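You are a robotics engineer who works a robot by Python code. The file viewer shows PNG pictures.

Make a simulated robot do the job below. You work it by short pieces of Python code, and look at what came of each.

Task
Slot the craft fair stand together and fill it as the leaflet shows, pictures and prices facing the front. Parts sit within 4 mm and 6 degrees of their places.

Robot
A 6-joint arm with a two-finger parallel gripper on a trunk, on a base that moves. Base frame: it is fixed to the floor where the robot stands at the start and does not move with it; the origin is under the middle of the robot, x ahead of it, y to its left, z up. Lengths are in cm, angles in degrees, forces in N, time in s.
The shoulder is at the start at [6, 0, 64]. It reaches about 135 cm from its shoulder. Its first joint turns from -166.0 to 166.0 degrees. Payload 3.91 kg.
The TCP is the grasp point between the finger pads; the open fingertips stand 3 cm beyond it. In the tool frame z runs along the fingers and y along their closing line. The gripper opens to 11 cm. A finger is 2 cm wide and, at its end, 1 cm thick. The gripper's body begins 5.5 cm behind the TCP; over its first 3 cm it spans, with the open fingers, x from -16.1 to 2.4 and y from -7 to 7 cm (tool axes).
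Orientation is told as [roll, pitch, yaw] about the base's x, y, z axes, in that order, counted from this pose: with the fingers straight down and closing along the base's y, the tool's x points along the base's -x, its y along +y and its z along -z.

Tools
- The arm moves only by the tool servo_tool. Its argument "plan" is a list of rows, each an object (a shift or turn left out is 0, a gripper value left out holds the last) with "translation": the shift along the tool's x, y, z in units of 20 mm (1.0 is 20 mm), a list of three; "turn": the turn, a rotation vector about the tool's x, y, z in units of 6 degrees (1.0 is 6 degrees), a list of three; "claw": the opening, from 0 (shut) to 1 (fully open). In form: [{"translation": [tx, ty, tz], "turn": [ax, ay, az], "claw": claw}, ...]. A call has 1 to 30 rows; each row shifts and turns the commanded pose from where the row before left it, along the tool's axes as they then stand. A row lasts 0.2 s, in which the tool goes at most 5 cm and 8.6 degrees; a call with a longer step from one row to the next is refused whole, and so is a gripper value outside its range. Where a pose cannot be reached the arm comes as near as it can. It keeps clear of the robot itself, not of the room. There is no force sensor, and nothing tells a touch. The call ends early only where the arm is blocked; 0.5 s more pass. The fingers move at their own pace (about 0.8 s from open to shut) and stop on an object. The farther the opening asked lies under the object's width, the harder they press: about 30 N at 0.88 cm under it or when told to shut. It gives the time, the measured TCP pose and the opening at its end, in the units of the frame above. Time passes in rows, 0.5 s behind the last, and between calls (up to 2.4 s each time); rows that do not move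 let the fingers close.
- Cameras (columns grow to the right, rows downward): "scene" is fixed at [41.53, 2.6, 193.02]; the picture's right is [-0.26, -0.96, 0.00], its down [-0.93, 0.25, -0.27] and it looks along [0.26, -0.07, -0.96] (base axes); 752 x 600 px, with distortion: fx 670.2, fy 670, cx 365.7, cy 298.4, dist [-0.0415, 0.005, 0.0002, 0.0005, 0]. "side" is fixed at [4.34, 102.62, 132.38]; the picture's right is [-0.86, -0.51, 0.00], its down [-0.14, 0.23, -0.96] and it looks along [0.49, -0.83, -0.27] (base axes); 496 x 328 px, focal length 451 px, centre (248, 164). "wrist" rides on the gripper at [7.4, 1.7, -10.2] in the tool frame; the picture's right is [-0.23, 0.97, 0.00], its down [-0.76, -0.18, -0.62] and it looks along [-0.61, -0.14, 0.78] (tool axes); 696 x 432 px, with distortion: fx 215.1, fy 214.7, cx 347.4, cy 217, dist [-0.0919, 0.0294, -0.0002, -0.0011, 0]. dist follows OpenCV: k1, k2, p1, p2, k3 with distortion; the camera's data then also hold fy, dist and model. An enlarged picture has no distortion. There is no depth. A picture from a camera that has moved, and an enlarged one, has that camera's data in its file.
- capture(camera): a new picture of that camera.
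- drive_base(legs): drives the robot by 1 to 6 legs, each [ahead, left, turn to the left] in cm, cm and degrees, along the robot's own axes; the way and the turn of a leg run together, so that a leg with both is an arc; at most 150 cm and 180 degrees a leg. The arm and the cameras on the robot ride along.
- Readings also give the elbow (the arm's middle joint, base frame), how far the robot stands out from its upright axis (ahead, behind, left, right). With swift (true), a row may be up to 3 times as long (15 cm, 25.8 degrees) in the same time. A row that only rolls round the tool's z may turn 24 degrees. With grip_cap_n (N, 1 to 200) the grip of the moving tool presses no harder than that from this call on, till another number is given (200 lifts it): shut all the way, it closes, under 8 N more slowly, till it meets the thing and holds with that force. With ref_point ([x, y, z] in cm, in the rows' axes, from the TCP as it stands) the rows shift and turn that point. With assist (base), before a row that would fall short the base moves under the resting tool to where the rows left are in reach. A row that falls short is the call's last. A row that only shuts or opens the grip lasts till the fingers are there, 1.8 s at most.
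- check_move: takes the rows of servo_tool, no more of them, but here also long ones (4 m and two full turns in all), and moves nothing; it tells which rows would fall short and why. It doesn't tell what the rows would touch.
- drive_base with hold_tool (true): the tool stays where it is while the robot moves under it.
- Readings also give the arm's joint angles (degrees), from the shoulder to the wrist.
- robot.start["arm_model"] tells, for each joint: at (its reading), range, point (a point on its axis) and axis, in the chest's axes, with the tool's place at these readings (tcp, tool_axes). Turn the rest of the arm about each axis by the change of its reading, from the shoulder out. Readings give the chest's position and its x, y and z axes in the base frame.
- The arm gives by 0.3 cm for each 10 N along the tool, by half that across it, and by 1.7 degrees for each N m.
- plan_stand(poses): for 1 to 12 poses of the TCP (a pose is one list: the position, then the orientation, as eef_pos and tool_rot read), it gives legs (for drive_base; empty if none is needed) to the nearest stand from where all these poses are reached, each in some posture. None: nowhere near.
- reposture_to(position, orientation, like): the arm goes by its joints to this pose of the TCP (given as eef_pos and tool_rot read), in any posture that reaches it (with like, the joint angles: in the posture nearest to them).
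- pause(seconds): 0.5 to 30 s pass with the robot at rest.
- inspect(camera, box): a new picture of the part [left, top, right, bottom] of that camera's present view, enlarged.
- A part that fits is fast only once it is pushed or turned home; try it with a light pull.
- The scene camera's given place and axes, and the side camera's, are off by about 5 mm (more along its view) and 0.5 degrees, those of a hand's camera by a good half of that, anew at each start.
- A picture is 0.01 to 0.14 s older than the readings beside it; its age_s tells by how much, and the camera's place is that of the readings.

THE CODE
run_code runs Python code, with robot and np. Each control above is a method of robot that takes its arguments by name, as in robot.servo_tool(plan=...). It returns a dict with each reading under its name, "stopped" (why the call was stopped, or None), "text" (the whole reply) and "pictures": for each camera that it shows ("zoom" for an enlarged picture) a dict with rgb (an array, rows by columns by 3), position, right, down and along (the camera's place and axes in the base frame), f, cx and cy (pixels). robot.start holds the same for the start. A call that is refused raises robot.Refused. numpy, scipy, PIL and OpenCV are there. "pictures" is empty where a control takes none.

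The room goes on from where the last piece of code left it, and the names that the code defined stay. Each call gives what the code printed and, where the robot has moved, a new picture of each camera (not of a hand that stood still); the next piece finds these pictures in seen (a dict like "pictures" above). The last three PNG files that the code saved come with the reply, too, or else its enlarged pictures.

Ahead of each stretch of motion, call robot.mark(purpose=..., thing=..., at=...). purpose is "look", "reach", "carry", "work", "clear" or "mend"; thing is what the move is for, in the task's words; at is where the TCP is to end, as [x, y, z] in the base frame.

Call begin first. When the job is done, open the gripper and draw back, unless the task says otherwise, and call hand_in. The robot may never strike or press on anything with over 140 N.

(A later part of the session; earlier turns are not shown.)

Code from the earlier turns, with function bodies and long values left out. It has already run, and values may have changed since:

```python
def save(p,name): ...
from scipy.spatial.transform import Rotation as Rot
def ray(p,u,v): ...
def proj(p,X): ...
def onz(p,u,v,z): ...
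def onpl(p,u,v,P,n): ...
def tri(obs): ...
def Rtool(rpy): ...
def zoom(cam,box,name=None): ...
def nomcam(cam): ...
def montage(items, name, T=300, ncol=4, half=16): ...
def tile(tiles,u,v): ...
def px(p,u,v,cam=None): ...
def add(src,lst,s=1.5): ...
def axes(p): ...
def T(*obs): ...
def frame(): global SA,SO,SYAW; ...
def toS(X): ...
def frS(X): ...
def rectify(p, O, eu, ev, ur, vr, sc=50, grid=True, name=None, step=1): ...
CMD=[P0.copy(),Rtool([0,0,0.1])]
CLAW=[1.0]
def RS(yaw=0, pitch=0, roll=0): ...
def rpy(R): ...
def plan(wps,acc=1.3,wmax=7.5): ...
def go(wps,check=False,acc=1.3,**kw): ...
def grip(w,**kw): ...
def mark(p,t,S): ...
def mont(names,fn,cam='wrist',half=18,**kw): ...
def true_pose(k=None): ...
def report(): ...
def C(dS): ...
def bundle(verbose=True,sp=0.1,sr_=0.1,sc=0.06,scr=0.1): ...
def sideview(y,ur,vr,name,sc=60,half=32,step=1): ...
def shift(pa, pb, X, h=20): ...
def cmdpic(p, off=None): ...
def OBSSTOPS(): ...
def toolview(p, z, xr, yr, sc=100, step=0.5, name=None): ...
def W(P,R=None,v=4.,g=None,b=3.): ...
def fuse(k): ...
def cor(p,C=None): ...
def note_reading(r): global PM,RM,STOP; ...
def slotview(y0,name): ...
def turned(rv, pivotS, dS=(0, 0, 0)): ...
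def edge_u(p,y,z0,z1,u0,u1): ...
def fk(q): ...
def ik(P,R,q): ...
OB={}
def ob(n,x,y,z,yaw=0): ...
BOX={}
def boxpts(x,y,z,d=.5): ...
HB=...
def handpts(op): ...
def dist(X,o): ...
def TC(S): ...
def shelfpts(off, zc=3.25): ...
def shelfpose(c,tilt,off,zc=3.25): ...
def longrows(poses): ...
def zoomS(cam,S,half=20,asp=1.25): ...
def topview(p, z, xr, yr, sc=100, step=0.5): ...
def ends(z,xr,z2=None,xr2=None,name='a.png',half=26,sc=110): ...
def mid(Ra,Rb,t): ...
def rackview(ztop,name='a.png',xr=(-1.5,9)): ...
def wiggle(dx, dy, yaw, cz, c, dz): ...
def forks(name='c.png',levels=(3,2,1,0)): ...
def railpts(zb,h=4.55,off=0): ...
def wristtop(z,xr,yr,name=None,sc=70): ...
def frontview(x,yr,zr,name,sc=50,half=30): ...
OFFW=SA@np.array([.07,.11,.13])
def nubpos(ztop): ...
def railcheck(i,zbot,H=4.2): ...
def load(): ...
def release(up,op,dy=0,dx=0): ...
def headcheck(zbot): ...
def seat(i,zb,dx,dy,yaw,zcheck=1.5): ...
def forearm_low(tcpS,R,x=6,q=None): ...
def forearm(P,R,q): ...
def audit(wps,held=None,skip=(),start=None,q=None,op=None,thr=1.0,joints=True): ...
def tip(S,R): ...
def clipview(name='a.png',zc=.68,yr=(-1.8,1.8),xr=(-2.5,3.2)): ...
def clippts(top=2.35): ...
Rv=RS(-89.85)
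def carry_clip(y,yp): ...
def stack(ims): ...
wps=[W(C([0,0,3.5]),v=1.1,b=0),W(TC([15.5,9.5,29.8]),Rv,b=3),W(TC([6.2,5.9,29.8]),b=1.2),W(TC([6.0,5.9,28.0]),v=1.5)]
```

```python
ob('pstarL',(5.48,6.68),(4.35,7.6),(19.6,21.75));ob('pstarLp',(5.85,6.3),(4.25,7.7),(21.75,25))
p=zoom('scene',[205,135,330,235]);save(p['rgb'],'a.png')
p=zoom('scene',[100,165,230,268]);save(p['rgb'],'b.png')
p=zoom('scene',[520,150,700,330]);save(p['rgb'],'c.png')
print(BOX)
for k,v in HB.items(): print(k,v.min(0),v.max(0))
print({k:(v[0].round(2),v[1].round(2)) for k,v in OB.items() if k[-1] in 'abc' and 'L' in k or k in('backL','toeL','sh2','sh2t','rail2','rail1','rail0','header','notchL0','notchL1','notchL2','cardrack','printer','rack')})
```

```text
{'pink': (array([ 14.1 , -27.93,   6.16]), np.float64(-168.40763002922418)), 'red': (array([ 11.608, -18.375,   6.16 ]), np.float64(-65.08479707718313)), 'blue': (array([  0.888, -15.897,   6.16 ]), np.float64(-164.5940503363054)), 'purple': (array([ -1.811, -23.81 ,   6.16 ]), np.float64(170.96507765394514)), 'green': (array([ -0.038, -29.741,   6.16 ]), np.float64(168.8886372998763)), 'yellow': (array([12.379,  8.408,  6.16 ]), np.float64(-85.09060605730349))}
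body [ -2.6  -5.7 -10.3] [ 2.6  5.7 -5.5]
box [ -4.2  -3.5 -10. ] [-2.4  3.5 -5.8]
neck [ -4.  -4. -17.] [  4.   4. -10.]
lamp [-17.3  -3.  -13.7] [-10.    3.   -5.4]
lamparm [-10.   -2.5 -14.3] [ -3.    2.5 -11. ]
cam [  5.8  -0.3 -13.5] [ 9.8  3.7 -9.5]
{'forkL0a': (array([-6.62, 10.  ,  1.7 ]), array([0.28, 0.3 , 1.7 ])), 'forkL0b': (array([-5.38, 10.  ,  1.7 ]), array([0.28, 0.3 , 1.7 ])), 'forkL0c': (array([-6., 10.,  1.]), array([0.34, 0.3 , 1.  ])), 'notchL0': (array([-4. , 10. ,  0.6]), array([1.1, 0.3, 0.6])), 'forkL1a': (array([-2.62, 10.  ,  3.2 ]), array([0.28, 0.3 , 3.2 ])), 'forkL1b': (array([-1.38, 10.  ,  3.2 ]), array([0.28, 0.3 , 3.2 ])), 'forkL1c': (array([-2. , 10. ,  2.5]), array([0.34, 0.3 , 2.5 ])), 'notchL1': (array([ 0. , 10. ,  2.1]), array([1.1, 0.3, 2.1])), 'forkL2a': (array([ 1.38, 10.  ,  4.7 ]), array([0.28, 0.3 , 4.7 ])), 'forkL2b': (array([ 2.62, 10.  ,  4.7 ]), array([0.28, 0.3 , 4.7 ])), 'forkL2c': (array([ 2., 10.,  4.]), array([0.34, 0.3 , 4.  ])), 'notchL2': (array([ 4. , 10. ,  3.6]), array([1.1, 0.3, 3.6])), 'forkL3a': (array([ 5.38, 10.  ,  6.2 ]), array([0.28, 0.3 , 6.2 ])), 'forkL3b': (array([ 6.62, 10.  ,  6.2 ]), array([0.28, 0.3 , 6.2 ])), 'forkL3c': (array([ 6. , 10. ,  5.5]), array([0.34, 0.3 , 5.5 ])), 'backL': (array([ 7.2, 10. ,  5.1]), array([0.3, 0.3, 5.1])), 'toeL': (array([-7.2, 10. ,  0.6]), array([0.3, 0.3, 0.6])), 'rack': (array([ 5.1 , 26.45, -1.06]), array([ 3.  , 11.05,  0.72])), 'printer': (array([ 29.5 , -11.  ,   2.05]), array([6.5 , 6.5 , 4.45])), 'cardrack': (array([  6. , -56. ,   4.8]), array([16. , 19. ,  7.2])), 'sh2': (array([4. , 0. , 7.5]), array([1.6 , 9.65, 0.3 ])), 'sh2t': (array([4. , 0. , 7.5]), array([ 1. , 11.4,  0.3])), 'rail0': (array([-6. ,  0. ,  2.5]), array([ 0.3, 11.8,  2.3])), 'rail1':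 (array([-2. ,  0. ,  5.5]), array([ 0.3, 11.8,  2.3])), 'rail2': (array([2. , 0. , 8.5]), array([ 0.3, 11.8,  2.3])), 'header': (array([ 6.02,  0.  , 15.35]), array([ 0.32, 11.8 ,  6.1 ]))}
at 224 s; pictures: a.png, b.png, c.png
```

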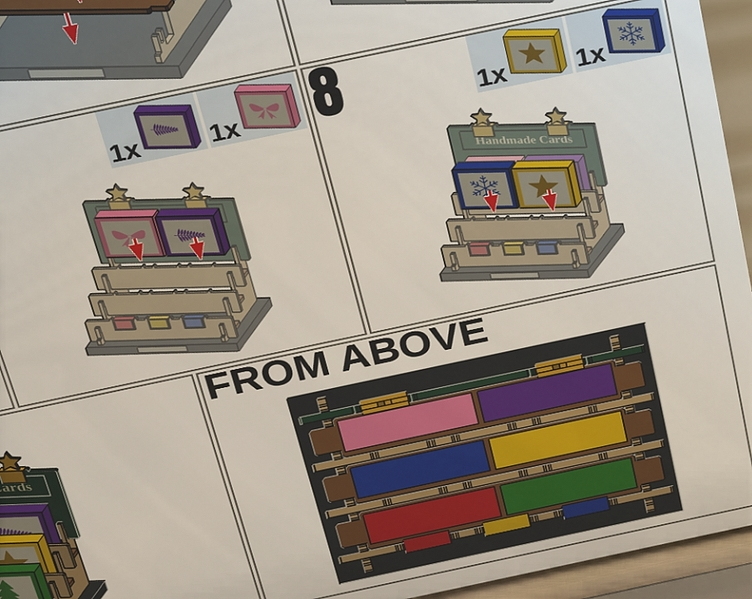

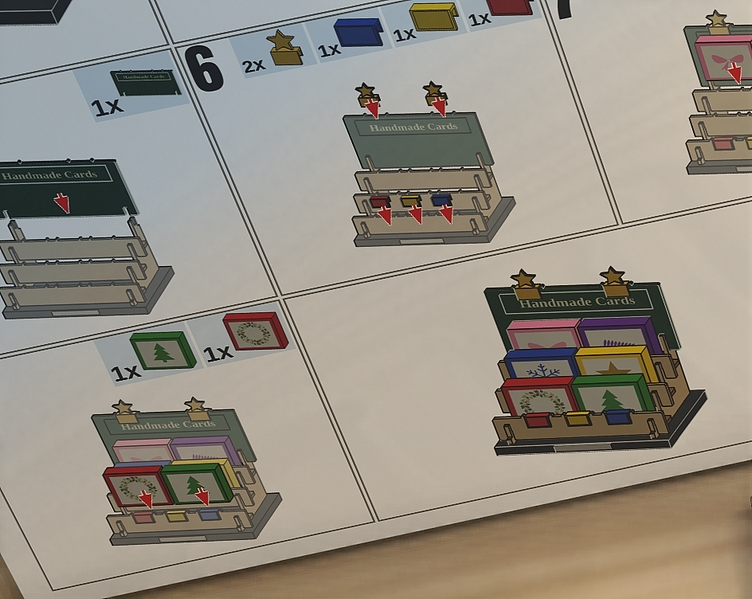

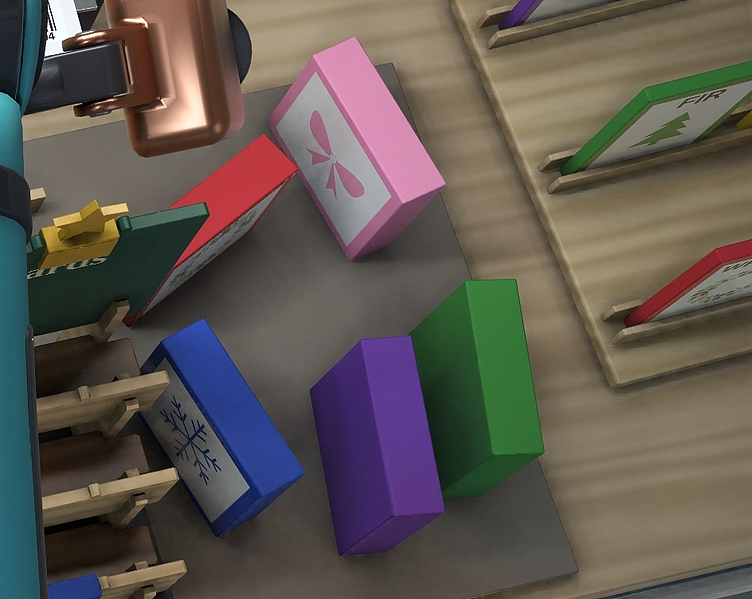

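```python
def boxheld(d,ov): return boxpts((d-4.6,d+4.6),(-1.275,1.275),(3-ov,10.95-ov),.4)
def boxpose(xf,y,zb,R,d,ov,s=-1): return TC([xf,y,zb])-R@np.array([d,s*1.275,10.95-ov])
def pickpose(n,R,d,ov,up=0):
    c=BOX[n][0];return tip([c[0],c[1],6.16-ov+up],R)-R[:,0]*d
ob('header',(5.74,6.38),(-11.8,11.8),(9.25,21.45));ob('rail2',(1.75,2.36),(-11.8,11.8),(6.2,10.8))
d,ov=3.35,1.35
Rp=RS(-168.25);Rt=RS(-89.85,-8.5)
Pp=pickpose('pink',Rp,d,ov)
print(toS(Pp+OFFW))
wpick=[W(C([0,0,4.3]),v=1.8,b=.5),W(TC([8,-6,30]),mid(Rv,Rp,.3),g=2.2,b=3),W(TC([10.7,-26,27]),Rp,g=4.2,b=4),W(Pp+[0,0,5],b=1.5),W(Pp,v=2)]
st,q=audit(wpick,op=1.3,thr=2)
```

```text
[ 10.82  -28.612   7.81 ]
21 rows; near: [('f-/pstarL', 0.08, 0.0), ('f+/pstarL', 0.17, 0.0), ('f-/pstarLp', 0.32, 2.0), ('f-/header', 0.43, 0.0), ('f+/pstarLp', 0.53, 2.0), ('f+/header', 0.59, 0.0), ('f-/hnub2', 0.64, 0.0), ('f+/hnub2', 0.79, 0.0), ('f-/pink', 0.79, 21.0), ('f-/hnub3', 0.8, 0.0), ('f+/pink', 0.81, 21.0), ('f+/hnub3', 0.91, 0.0)]
  q end [ 37.  27.   0.  72.   0.  81. 134.] min [14.  8.  0. 53.  0. 81. 78.] max [ 37.  27.   0.  80.   0. 101. 135.] maxstep [3. 2. 0. 4. 0. 4. 6.]
at 224 s; pictures: none, as the robot has not moved
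```

```python
def carry_pink(P0):
    return [W(P0+[0,0,3],v=1.5,b=1),W(P0+SA@np.array([-1,0,13.5]),b=3),W(TC([-2,-20,23]),mid(Rp,Rt,.6),b=4),W(boxpose(1.9,1.5,13,Rt,d,ov),Rt,b=2.5),W(boxpose(2.62,4.83,12.4,Rt,d,ov),v=2.5,b=.6),W(boxpose(2.68,4.83,11.3,Rt,d,ov),v=1.2)]
s2,q2=audit(carry_pink(st[0]),held=(boxheld(d,ov),2.55),start=st,q=q,op=2.55,skip=('pink',),thr=2)
print(toS(s2[0]+OFFW))
s3,q3=audit([W(boxpose(2.88,4.83,7.8,Rt,d,ov),v=1)],held=(boxheld(d,ov),2.55),start=s2,q=q2,op=2.55,skip=('pink',),thr=1.5)
print(toS(s3[0]+OFFW))
```

```text
20 rows; near: [('held/mat', -0.01, 0.0), ('held/forkL3a', 0.26, 20.0), ('f+/header', 0.41, 20.0), ('held/header', 0.53, 20.0), ('held/rail2', 0.59, 20.0), ('held/table', 0.61, 0.0), ('held/forkL3c', 0.86, 20.0), ('held/forkL3b', 1.18, 20.0), ('f+/pstarR', 1.32, 16.7), ('f+/hnub2', 1.36, 20.0), ('held/pstarL', 1.38, 19.0), ('held/forkR3a', 1.56, 13.0)]
  q end [19.  3.  0. 91.  3. 78. 72.] min [19.  3.  0. 61.  0. 78. 69.] max [ 37.  27.   0.  91.   3.  94. 134.] maxstep [3. 3. 0. 4. 0. 4. 7.]
[ 2.531  1.483 20.984]
4 rows; near: [('held/sh2', -0.0, 4.0), ('held/sh2t', 0.05, 4.0), ('held/rail2', 0.08, 3.7), ('body/pstarLp', 0.16, 4.0), ('f+/header', 0.21, 4.0), ('held/forkL3a', 0.26, 0.0), ('held/forkL2b', 0.27, 2.3), ('held/forkL3c', 0.38, 4.0), ('held/header', 0.39, 2.7), ('held/forkL2c', 0.57, 4.0), ('held/notchL2', 0.66, 4.0), ('held/forkL3b', 0.99, 4.0)]
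  q end [19.  3.  0. 95.  3. 74. 72.] min [19.  3.  0. 91.  3. 74. 72.] max [19.  3.  0. 95.  3. 78. 72.] maxstep [0. 0. 0. 1. 0. 1. 0.]
[ 2.731  1.483 17.484]
at 224 s; pictures: none, as the robot has not moved
```

```python
d=3.5;Pp=pickpose('pink',Rp,d,ov)
mark('clear','left star clip',[6.05,5.8,29])
r=release(.2,1.3)
mark('reach','pink box',toS(Pp+OFFW))
wpick=[W(C([0,0,4.1]),v=1.8,b=.5),W(TC([8,-6,30]),mid(Rv,Rp,.3),g=2.6,b=3),W(TC([10.7,-26,27]),Rp,g=4.2,b=4),W(Pp+[0,0,5],b=1.5),W(Pp,v=2)]
r=go(wpick)
def gripview(ov,name='a.png',xr=(-2.5,9.5),sc=80):
    p=zoom('wrist',[270,20,430,230]);toolview(p,3-ov,xr,(-3,3),sc=sc,step=.5,name=name);return p
p=gripview(toS(PM)[2]*-1+9.16)
frontview(6,(-10,10),(18,26),'c.png',sc=45,half=30)
```

```text
stop 119 t 224.7 S [ 6.148  5.867 25.009] meas-cmd [0.038 0.057 0.109] rot [-0.003  0.151 -0.133] grip 1.34 stopped None
stop 120 t 229.4 S [ 10.567 -28.873   7.839] meas-cmd [-0.036 -0.12   0.159] rot [-0.237  0.118  0.107] grip 4.24 stopped None
at 229 s; pictures: scene, wrist, side, a.png, c.png
```

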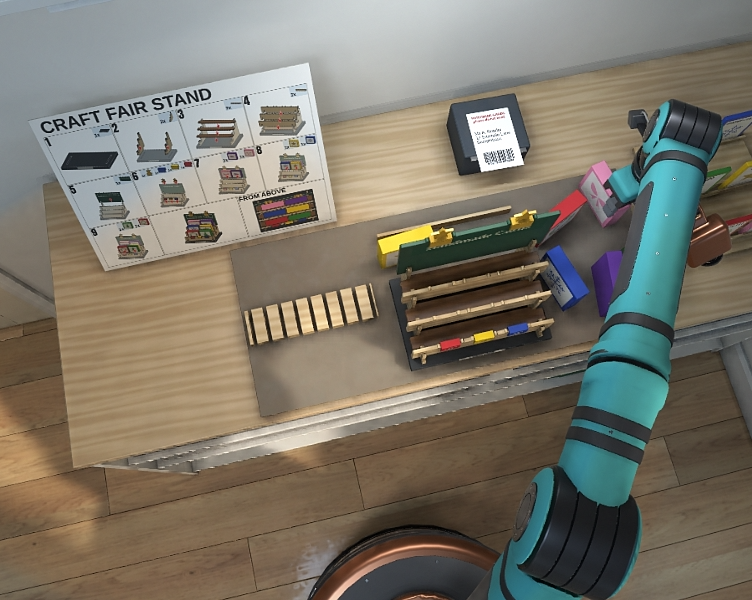

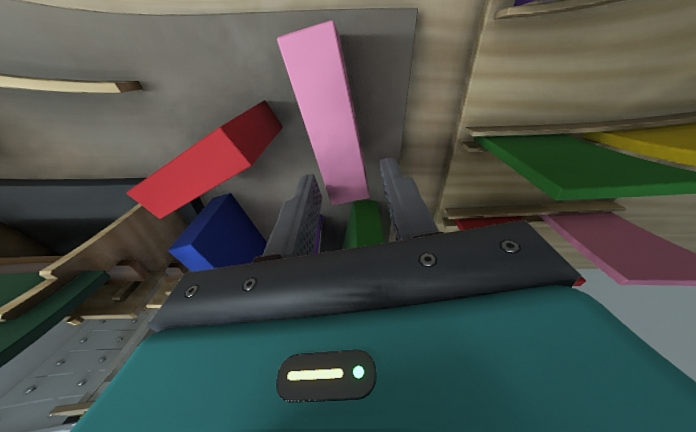

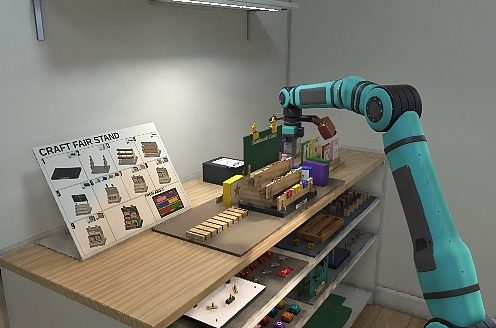

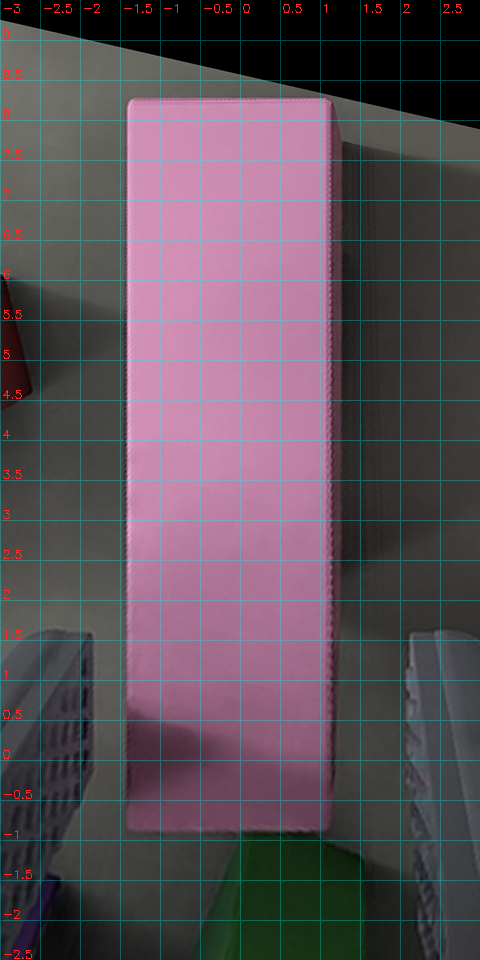

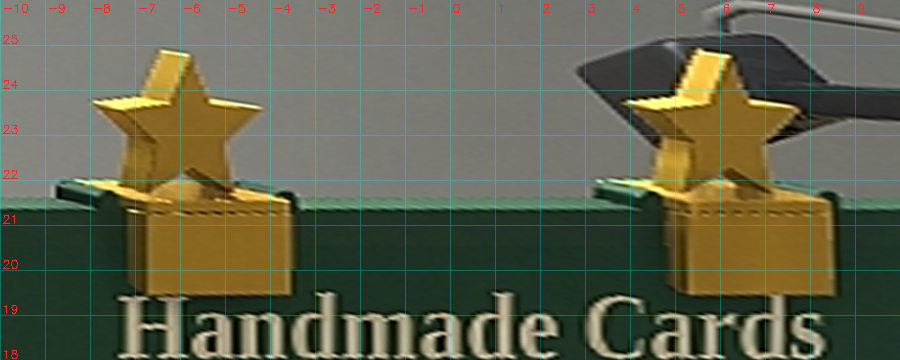

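```python
def close_on(dx,dy,dz=0,rz=0,cap=22):
    rows=[{'translation':[dx/2,dy/2,dz/2],'turn':[0,0,rz/6],'claw':max(0,CLAW[0]-.06)},{'claw':0}]
    r=robot.servo_tool(plan=rows,grip_cap_n=cap)
    CMD[0]=CMD[0]+CMD[1]@np.array([dx,dy,dz]);CMD[1]=CMD[1]@Rot.from_euler('z',rz,degrees=True).as_matrix();CLAW[0]=0;note_reading(r);return r
r=close_on(.14,-.12,.03)
p=gripview(9.16-toS(PM)[2])
```

```text
stop 121 t 230.8 S [ 10.723 -28.575   7.867] meas-cmd [0.006 0.032 0.217] rot [-0.173  0.01  -0.003] grip 2.54 stopped None
at 231 s; pictures: scene, wrist, side, a.png
```

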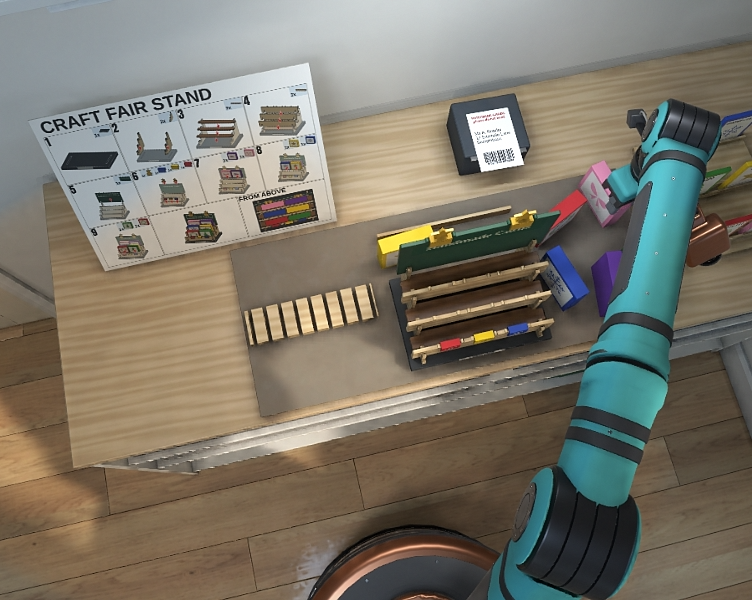

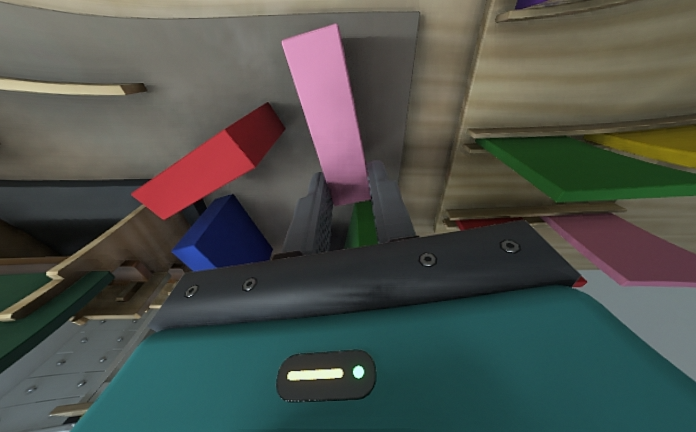

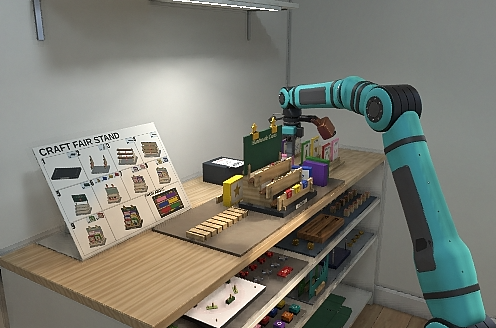

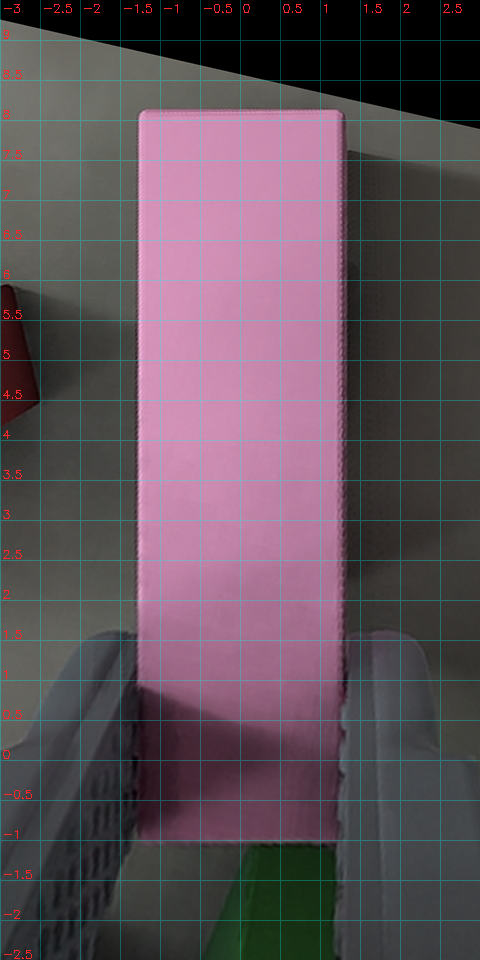

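```python
d,ov=3.55,1.3
del OB['pink']
mark('carry','pink box',[2.73,1.3,17.5])
P0=CMD[0]
w1=[W(P0+[0,0,3],v=1.3,b=1),W(P0+SA@np.array([-1,0,13.5]),v=3.5,b=4),W(TC([-1.5,-20,23]),mid(Rp,Rt,.6),v=3.5)]
_=audit(w1,held=(boxheld(d,ov),2.55),thr=2)
r=go(w1)
p=gripview(ov)
```

```text
15 rows; near: [('held/mat', -0.09, 0.0), ('held/table', 0.53, 0.0)]
  q end [37. 10.  0. 81.  2. 85. 86.] min [36. 10.  0. 61.  0. 81. 86.] max [ 37.  27.   0.  81.   2.  94. 134.] maxstep [0. 2. 0. 3. 0. 3. 6.]
stop 122 t 234.4 S [ -1.517 -20.159  22.814] meas-cmd [ 0.053 -0.049 -0.056] rot [ 0.02  -0.09  -0.467] grip 2.54 stopped None
at 234 s; pictures: scene, wrist, side, a.png
```

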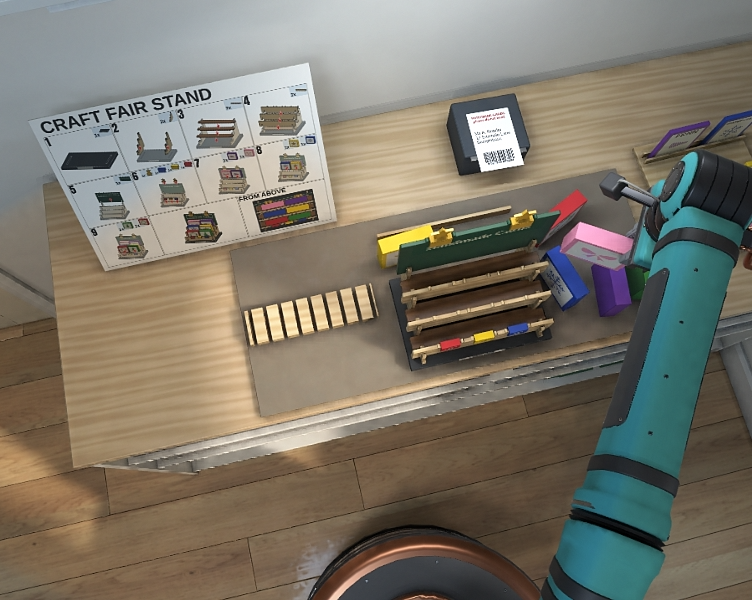

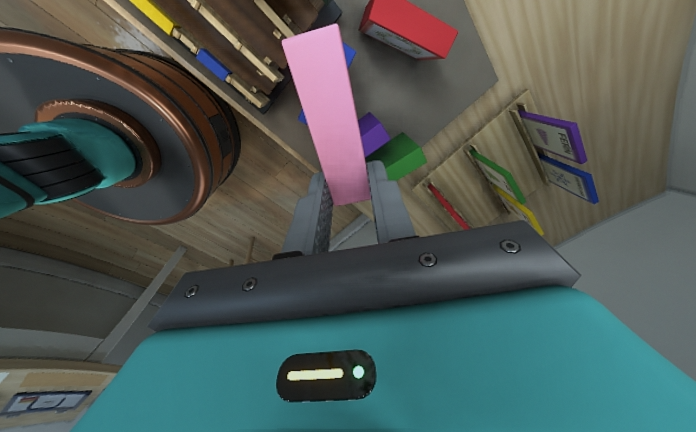

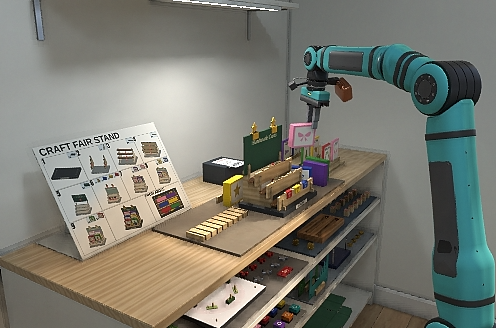

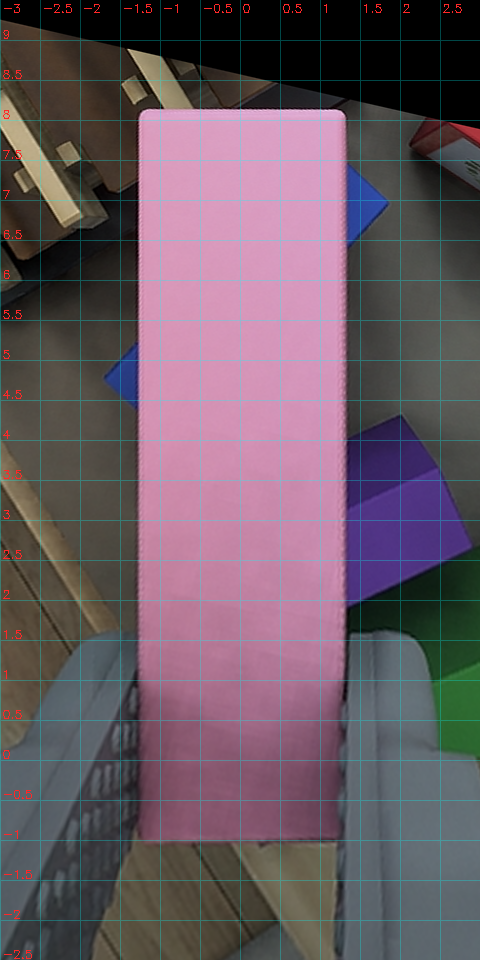

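```python
w2=[W(boxpose(1.7,1.5,13,Rt,d,ov),Rt,v=3.5,b=2.5),W(boxpose(2.55,4.7,12.5,Rt,d,ov),v=2.2,b=.6),W(boxpose(2.62,4.7,11.3,Rt,d,ov),v=1.2)]
_=audit(w2,held=(boxheld(d,ov),2.55),thr=1.5)
r=go(w2)
def boxnow(d,ov):
    X=toS(PM+np.array([[d+a,b,c] for c in(3-ov,10.95-ov) for b in(-1.29,1.29) for a in(-4.6,4.6)])@RM.T);print('top  ',X[:4].round(2).tolist());print('bottom',X[4:].round(2).tolist());return X
X=boxnow(d,ov)
a=wristtop(10.42,(0,7.5),(3,13),'a.png',sc=90)
p=zoomS('side',[3,5,15],half=28,asp=1.3);save(p['rgb'],'b.png')
p=zoom('wrist',[230,0,480,230]);save(p['rgb'],'c.png')
```

```text
10 rows; near: [('held/forkL3a', 0.39, 10.0), ('f+/header', 0.48, 10.0), ('held/rail2', 0.56, 10.0), ('held/header', 0.59, 10.0), ('held/forkL3c', 0.94, 10.0), ('held/forkL3b', 1.27, 10.0), ('held/forkR3a', 1.34, 2.0), ('held/pstarL', 1.44, 9.0), ('held/pstarR', 1.47, 2.7), ('f+/pstarR', 1.48, 6.3)]
  q end [20.  3.  0. 91.  3. 78. 72.] min [20.  3.  0. 81.  2. 78. 69.] max [37. 10.  0. 91.  3. 85. 86.] maxstep [3. 1. 0. 2. 0. 1. 3.]
stop 123 t 236.9 S [ 2.314  1.355 20.971] meas-cmd [-0.079  0.311  0.067] rot [-0.071 -0.078 -0.48 ] grip 2.54 stopped None
top   [[1.29, 0.31, 19.1], [1.34, 9.51, 19.08], [3.84, 0.29, 19.48], [3.89, 9.49, 19.47]]
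bottom [[2.47, 0.29, 11.24], [2.53, 9.49, 11.22], [5.02, 0.27, 11.62], [5.08, 9.47, 11.61]]
at 237 s; pictures: scene, wrist, side, a.png, b.png, c.png
```

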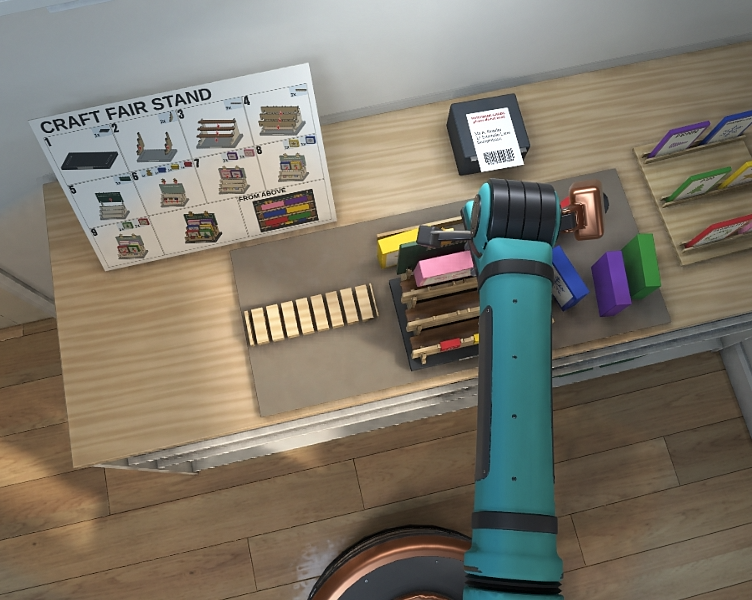

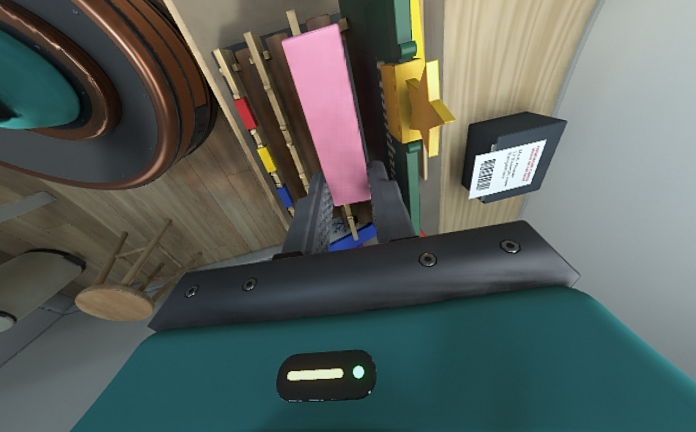

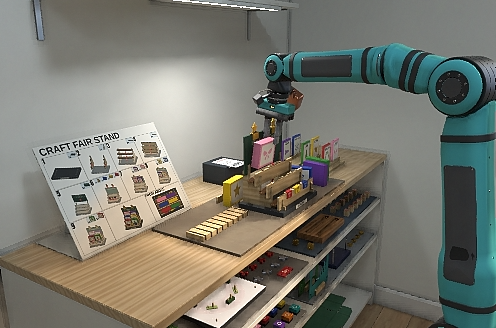

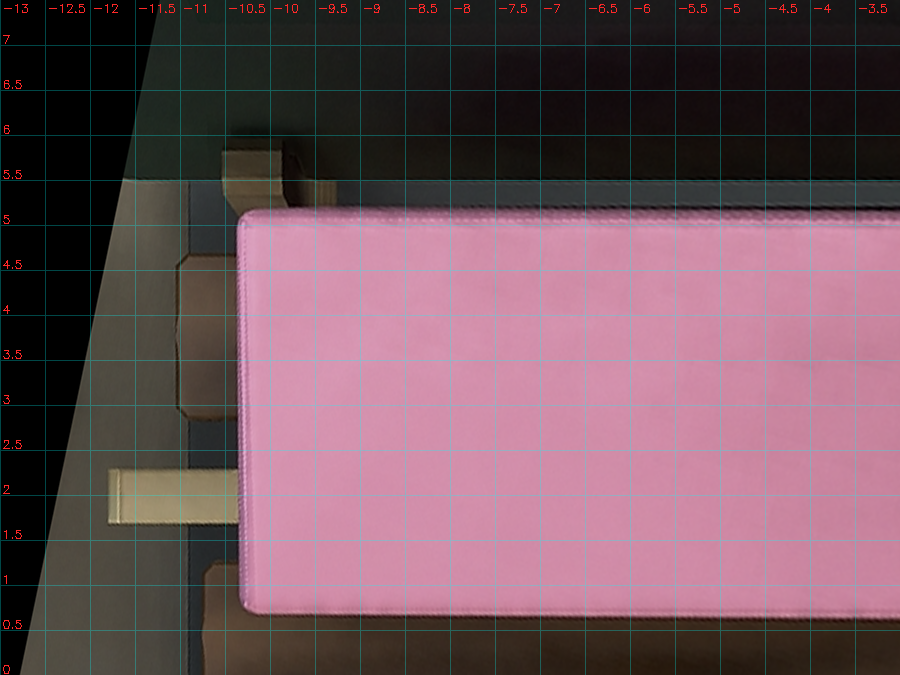

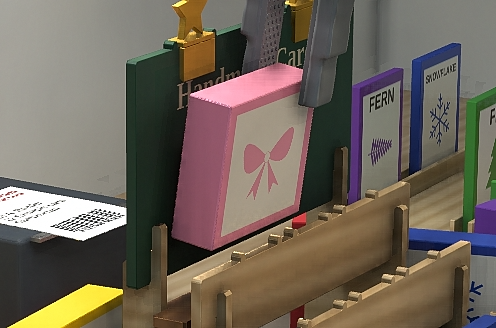

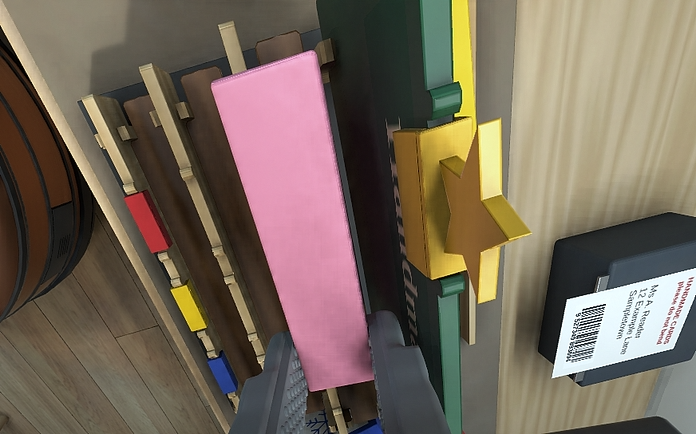

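```python
Rt2=RS(-89.6,-8.5)
w3=[W(boxpose(2.78,4.7,10.6,Rt2,d,ov),Rt2,v=.8,b=.3),W(boxpose(2.92,4.72,8.3,Rt2,d,ov),v=1.1,b=.2),W(boxpose(2.93,4.72,7.72,Rt2,d,ov),v=.4)]
_=audit(w3,held=(boxheld(d,ov),2.55),thr=.6,joints=False)
r=go(w3);X=boxnow(d,ov);print(load())
p=zoomS('side',[3,5,14],half=28,asp=1.3);save(p['rgb'],'b.png')
p=zoom('wrist',[230,0,480,230]);save(p['rgb'],'c.png')
p=gripview(ov)
```

```text
5 rows; near: [('held/sh2', -0.08, 5.0), ('held/sh2t', -0.03, 5.0), ('held/rail2', 0.09, 5.0), ('f+/header', 0.15, 4.3), ('held/header', 0.3, 2.7), ('held/forkL3a', 0.36, 3.0), ('held/forkL2b', 0.38, 3.0), ('held/forkL3c', 0.43, 5.0), ('body/pstarLp', 0.44, 3.0)]
stop 124 t 238.1 S [ 2.587  1.194 17.544] meas-cmd [-0.132  0.125  0.218] rot [ 0.147  0.047 -0.148] grip 2.54 stopped None
top   [[1.57, 0.14, 15.67], [1.53, 9.34, 15.69], [4.12, 0.15, 16.05], [4.08, 9.35, 16.07]]
bottom [[2.73, 0.16, 7.81], [2.69, 9.36, 7.82], [5.29, 0.17, 8.19], [5.25, 9.37, 8.2]]
(np.float64(0.08818242491170736), array([ 0.147,  0.047, -0.148]))
at 238 s; pictures: scene, wrist, side, b.png, c.png, a.png
```

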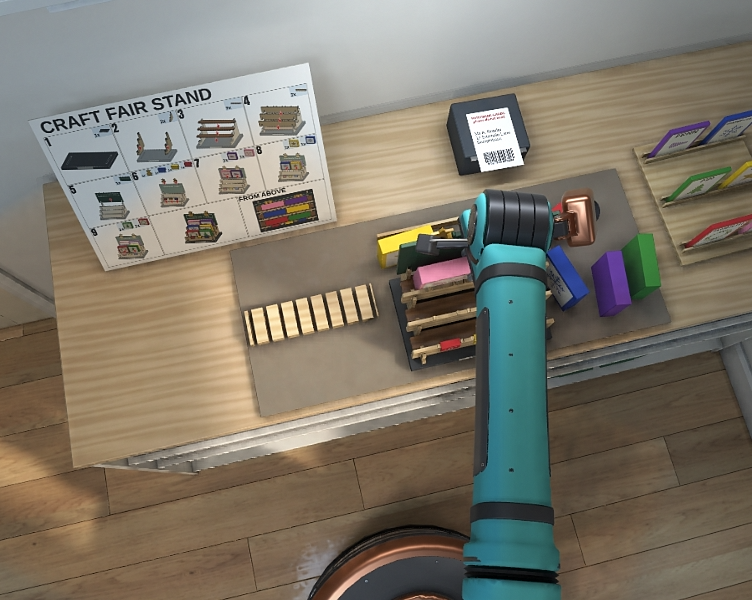

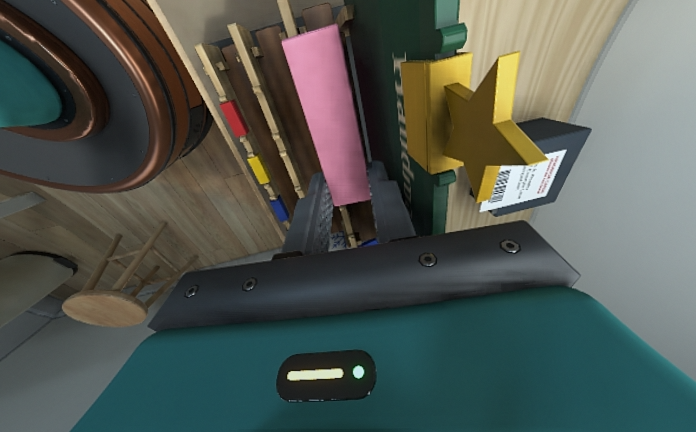

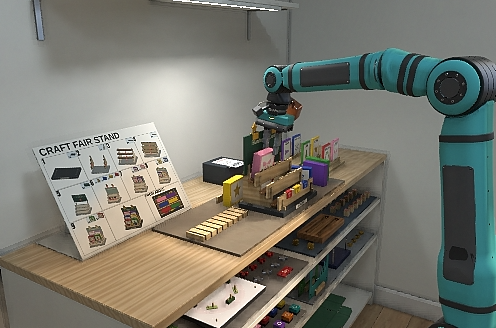

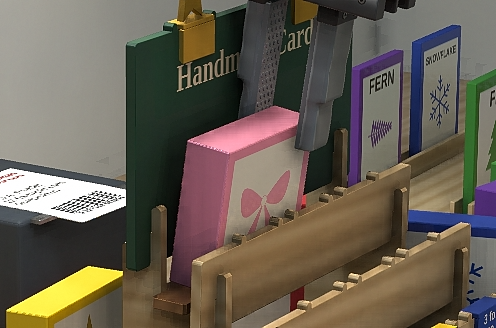

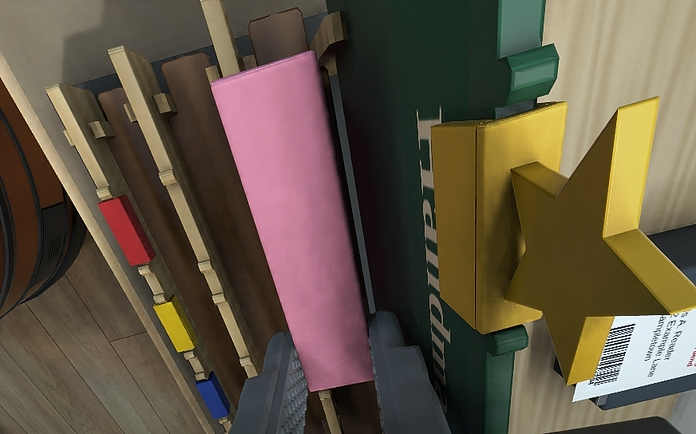

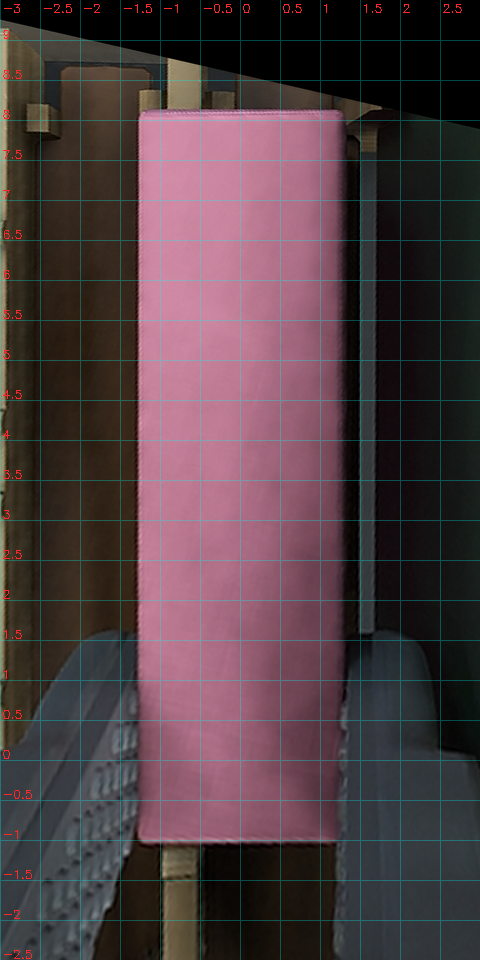

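```python
d,ov=-3.5,1.35
Rp=RS(-8.9);Pp=pickpose('purple',Rp,d,ov);print(toS(Pp+OFFW))
up=-CMD[1][:,2]
wpick=[W(CMD[0]+up*1.8,v=.7,b=.5),W(CMD[0]+up*4+SA@np.array([-.8,0,0]),v=2,b=1),W(TC([-3,-8,22]),mid(Rt,Rp,.4),g=3.7,b=3),W(TC([-5.2,-22,19]),Rp,g=4.2,b=4),W(Pp+[0,0,5],b=1.5),W(Pp,v=2)]
OB.pop('ppink',None)
st,q=audit(wpick,op=3.05,thr=2)
ob('ppink',(2.7,5.3),(.15,9.37),(7.8,15.75))
def carry_purple(P0):
    return [W(P0+[0,0,3],v=1.3,b=1),W(P0+SA@np.array([0,0,14.5]),mid(Rp,Rt,.3),v=3.5,b=4),W(TC([-2,-10,23]),mid(Rp,Rt,.85),v=3.5,b=3),W(boxpose(1.7,-5.1,13,Rt2,d,ov),Rt2,v=3.5,b=1.5),W(boxpose(2.6,-4.95,12.5,Rt2,d,ov),v=2,b=.6),W(boxpose(2.68,-4.9,11.3,Rt2,d,ov),v=1.2)]
s2,q2=audit(carry_purple(st[0]),held=(boxheld(d,ov),2.55),start=st,q=q,op=2.55,skip=('purple',),thr=2)
s3,q3=audit([W(boxpose(2.85,-4.85,7.8,Rt2,d,ov),v=1)],held=(boxheld(d,ov),2.55),start=s2,q=q2,op=2.55,skip=('purple',),thr=1.)
```

```text
[ -5.269 -23.269   7.81 ]
21 rows; near: [('f+/header', -0.1, 0.0), ('body/pstarLp', 0.44, 0.0), ('f+/purple', 0.79, 21.0), ('f-/purple', 0.81, 21.0), ('f-/green', 1.17, 21.0), ('box/pstarRp', 1.32, 0.0), ('f+/hnub2', 1.33, 0.0), ('lamp/pstarRp', 1.37, 0.0), ('body/hnub2', 1.62, 0.0), ('lamp/hnub0', 1.69, 0.0), ('f+/pstarLp', 1.76, 0.0), ('body/pstarL', 1.77, 0.0)]
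  q end [ 40.  11.   0.  95.   0.  74. -30.] min [ 20.   2.   0.  86.   0.  74. -30.] max [40. 11.  0. 95.  4. 85. 71.] maxstep [2. 1. 0. 2. 1. 3. 9.]
19 rows; near: [('held/mat', -0.01, 0.0), ('held/forkR3a', 0.19, 18.0), ('held/ppink', 0.43, 19.0), ('f+/header', 0.44, 19.0), ('held/header', 0.51, 19.0), ('held/rail2', 0.57, 19.0), ('held/table', 0.61, 0.0), ('held/forkR3c', 0.83, 19.0), ('held/forkR3b', 1.13, 19.0), ('held/pstarR', 1.37, 18.0), ('f+/hnub1', 1.48, 18.7), ('held/green', 1.75, 5.0)]
  q end [22.  4.  0. 90.  3. 78. 69.] min [ 22.   3.   0.  83.   0.  74. -30.] max [41. 11.  0. 95.  4. 87. 69.] maxstep [3. 1. 0. 3. 1. 3. 8.]
4 rows; near: [('held/sh2', -0.0, 4.0), ('held/rail2', 0.04, 3.7), ('held/sh2t', 0.05, 4.0), ('held/forkR3a', 0.22, 0.0), ('held/forkR2b', 0.23, 2.3), ('f+/header', 0.27, 4.0), ('body/pstarRp', 0.32, 2.3), ('held/forkR3c', 0.37, 4.0), ('held/ppink', 0.38, 4.0), ('held/header', 0.39, 2.7), ('f+/ppink', 0.48, 4.0), ('box/pstarRp', 0.55, 4.0)]
  q end [22.  4.  0. 94.  3. 75. 69.] min [22.  4.  0. 90.  3. 75. 69.] max [22.  4.  0. 94.  3. 78. 69.] maxstep [0. 0. 0. 1. 0. 1. 0.]
at 238 s; pictures: none, as the robot has not moved
```

```python
def let_go(op,dy=0):
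    r=robot.servo_tool(plan=[{'translation':[0,dy/2,0],'claw':op/11.},{'claw':op/11.}]);CMD[0]=CMD[0]+CMD[1][:,1]*dy;CLAW[0]=op/11.;note_reading(r);return r
mark('clear','pink box',[1.3,1.2,21.4])
r=let_go(3.05,-.13)
up=-CMD[1][:,2]
r=go([W(CMD[0]+up*1.8,v=.55,b=.5),W(CMD[0]+up*4+SA@np.array([-.8,0,0]),v=2)])
p=zoomS('side',[3,5,14],half=28,asp=1.3);save(p['rgb'],'b.png')
a=wristtop(15.75,(1,7),(-1.5,11),'a.png',sc=90)
```

```text
stop 125 t 238.8 S [ 2.599  1.178 17.476] meas-cmd [0.008 0.11  0.169] rot [ 0.039 -0.217 -0.105] grip 3.01 stopped None
stop 126 t 240.6 S [ 1.301  1.064 21.376] meas-cmd [ 0.102 -0.004  0.113] rot [ 0.04  -0.243 -0.068] grip 3.01 stopped None
at 241 s; pictures: scene, wrist, side, b.png, a.png
```

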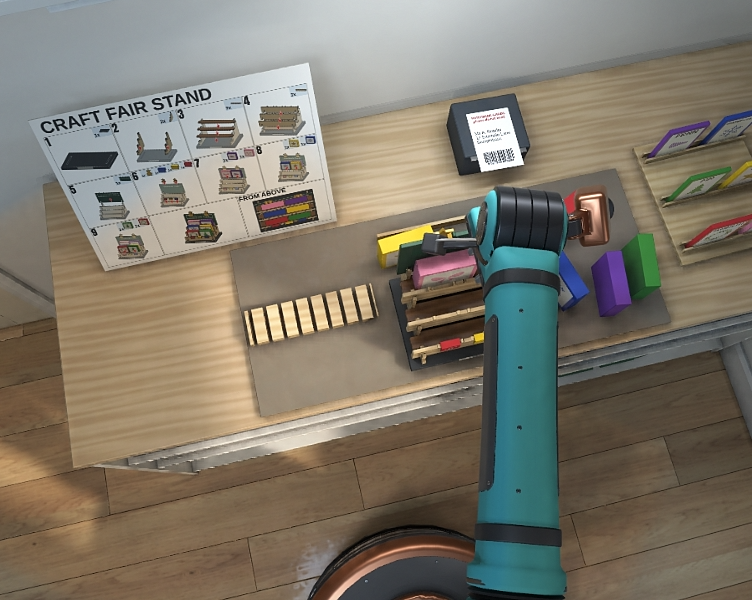

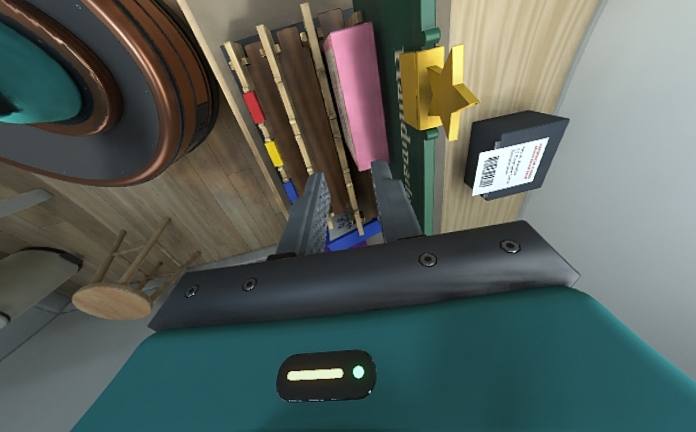

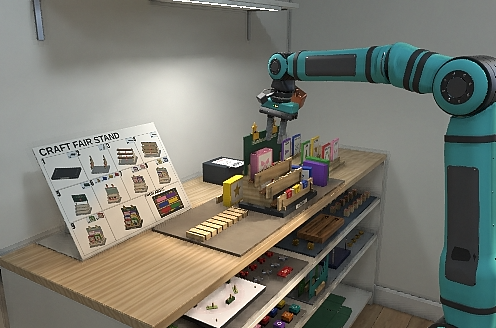

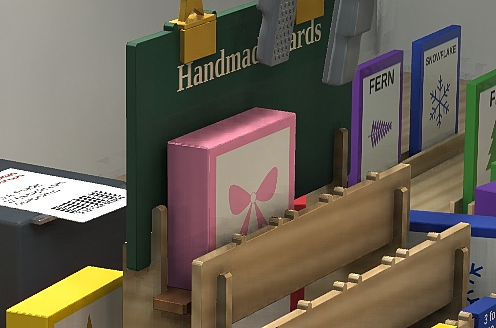

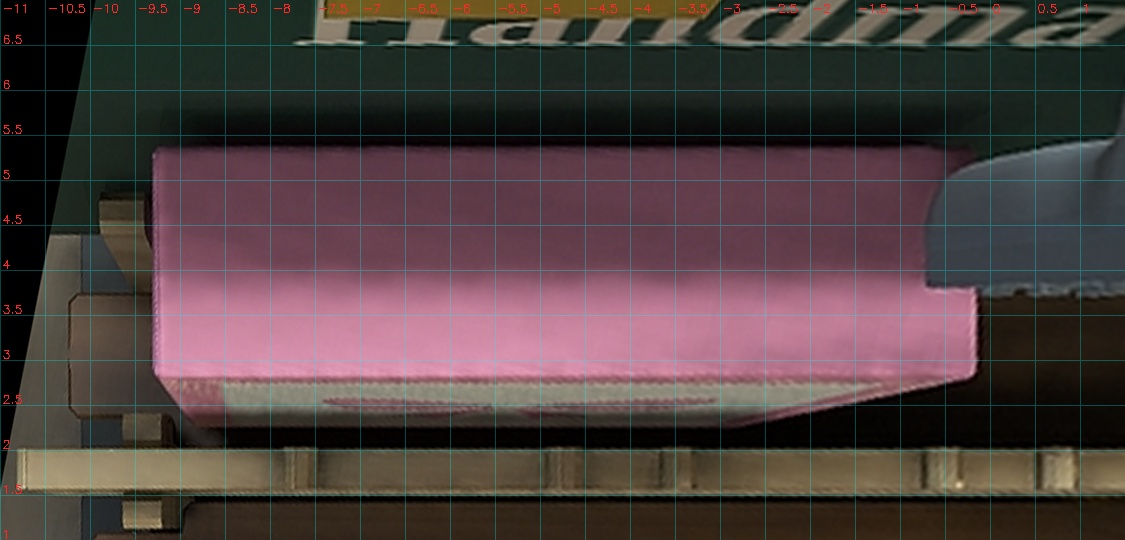

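```python
ob('ppink',(2.8,5.38),(.15,9.32),(7.8,15.75))
mark('reach','purple box',toS(Pp+OFFW))
wpick=[W(TC([-3,-8,22]),mid(Rt,Rp,.4),g=3.7,b=3),W(TC([-5.2,-22,19]),Rp,g=4.2,b=4),W(Pp+[0,0,5],b=1.5),W(Pp,v=2)]
_=audit(wpick,thr=1.5,joints=False)
r=go(wpick)
def gripview(ov,name='a.png',xr=(-2.5,9.5),sc=80,box=[270,20,430,250]):
    p=zoom('wrist',box);toolview(p,3-ov,xr,(-3,3),sc=sc,step=.5,name=name);return p
p=gripview(9.16-toS(PM)[2],xr=(-7,3),box=[290,140,410,260])
```

```text
18 rows; near: [('f+/purple', 0.79, 18.0), ('f-/purple', 0.81, 18.0), ('f-/green', 1.17, 18.0), ('f+/header', 1.48, 0.0)]
stop 127 t 244.7 S [ -5.319 -23.235   7.64 ] meas-cmd [ 0.021  0.144 -0.04 ] rot [-0.046 -0.033 -0.145] grip 4.15 stopped None
at 245 s; pictures: scene, wrist, side, a.png
```

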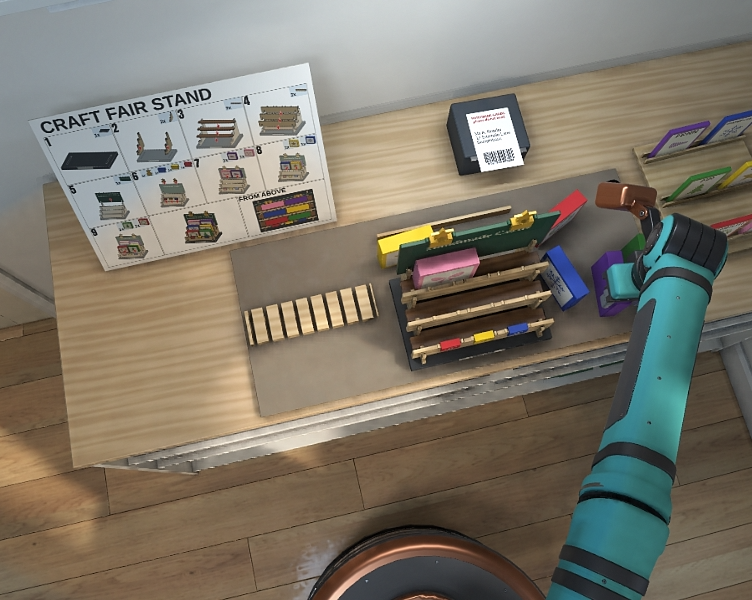

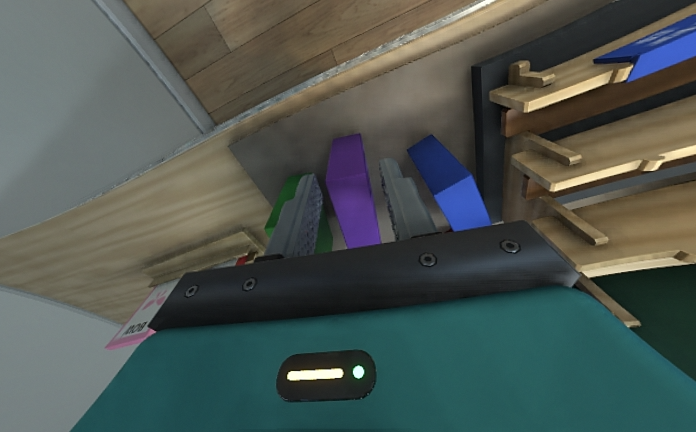

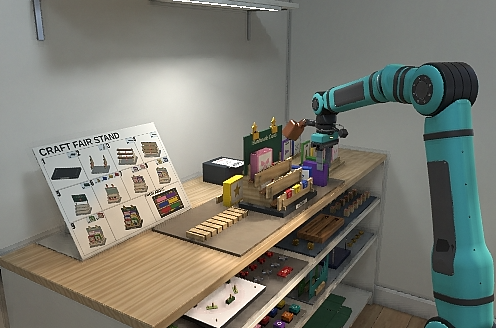

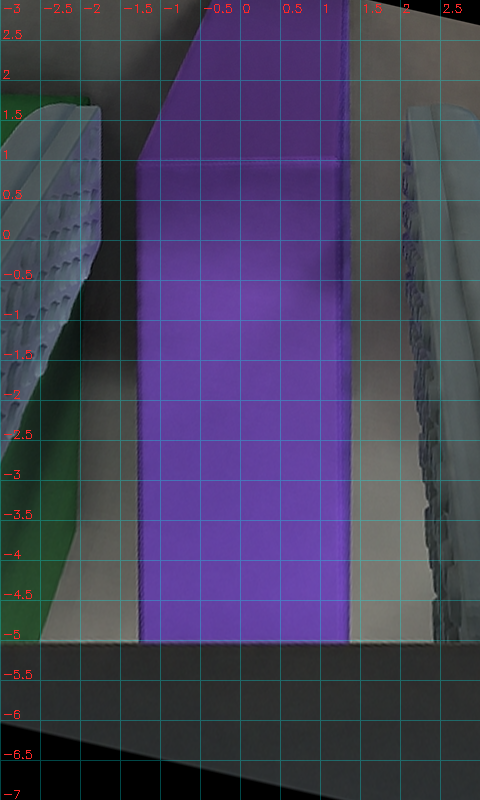

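```python
r=close_on(0,0,-.1)
p=gripview(9.16-toS(PM)[2],xr=(-6,3),box=[290,140,410,260])
```

```text
stop 128 t 246.2 S [ -5.36  -23.292   7.922] meas-cmd [-0.021  0.086  0.142] rot [ 0.024  0.072 -0.107] grip 2.53 stopped None
at 246 s; pictures: scene, wrist, side, a.png
```

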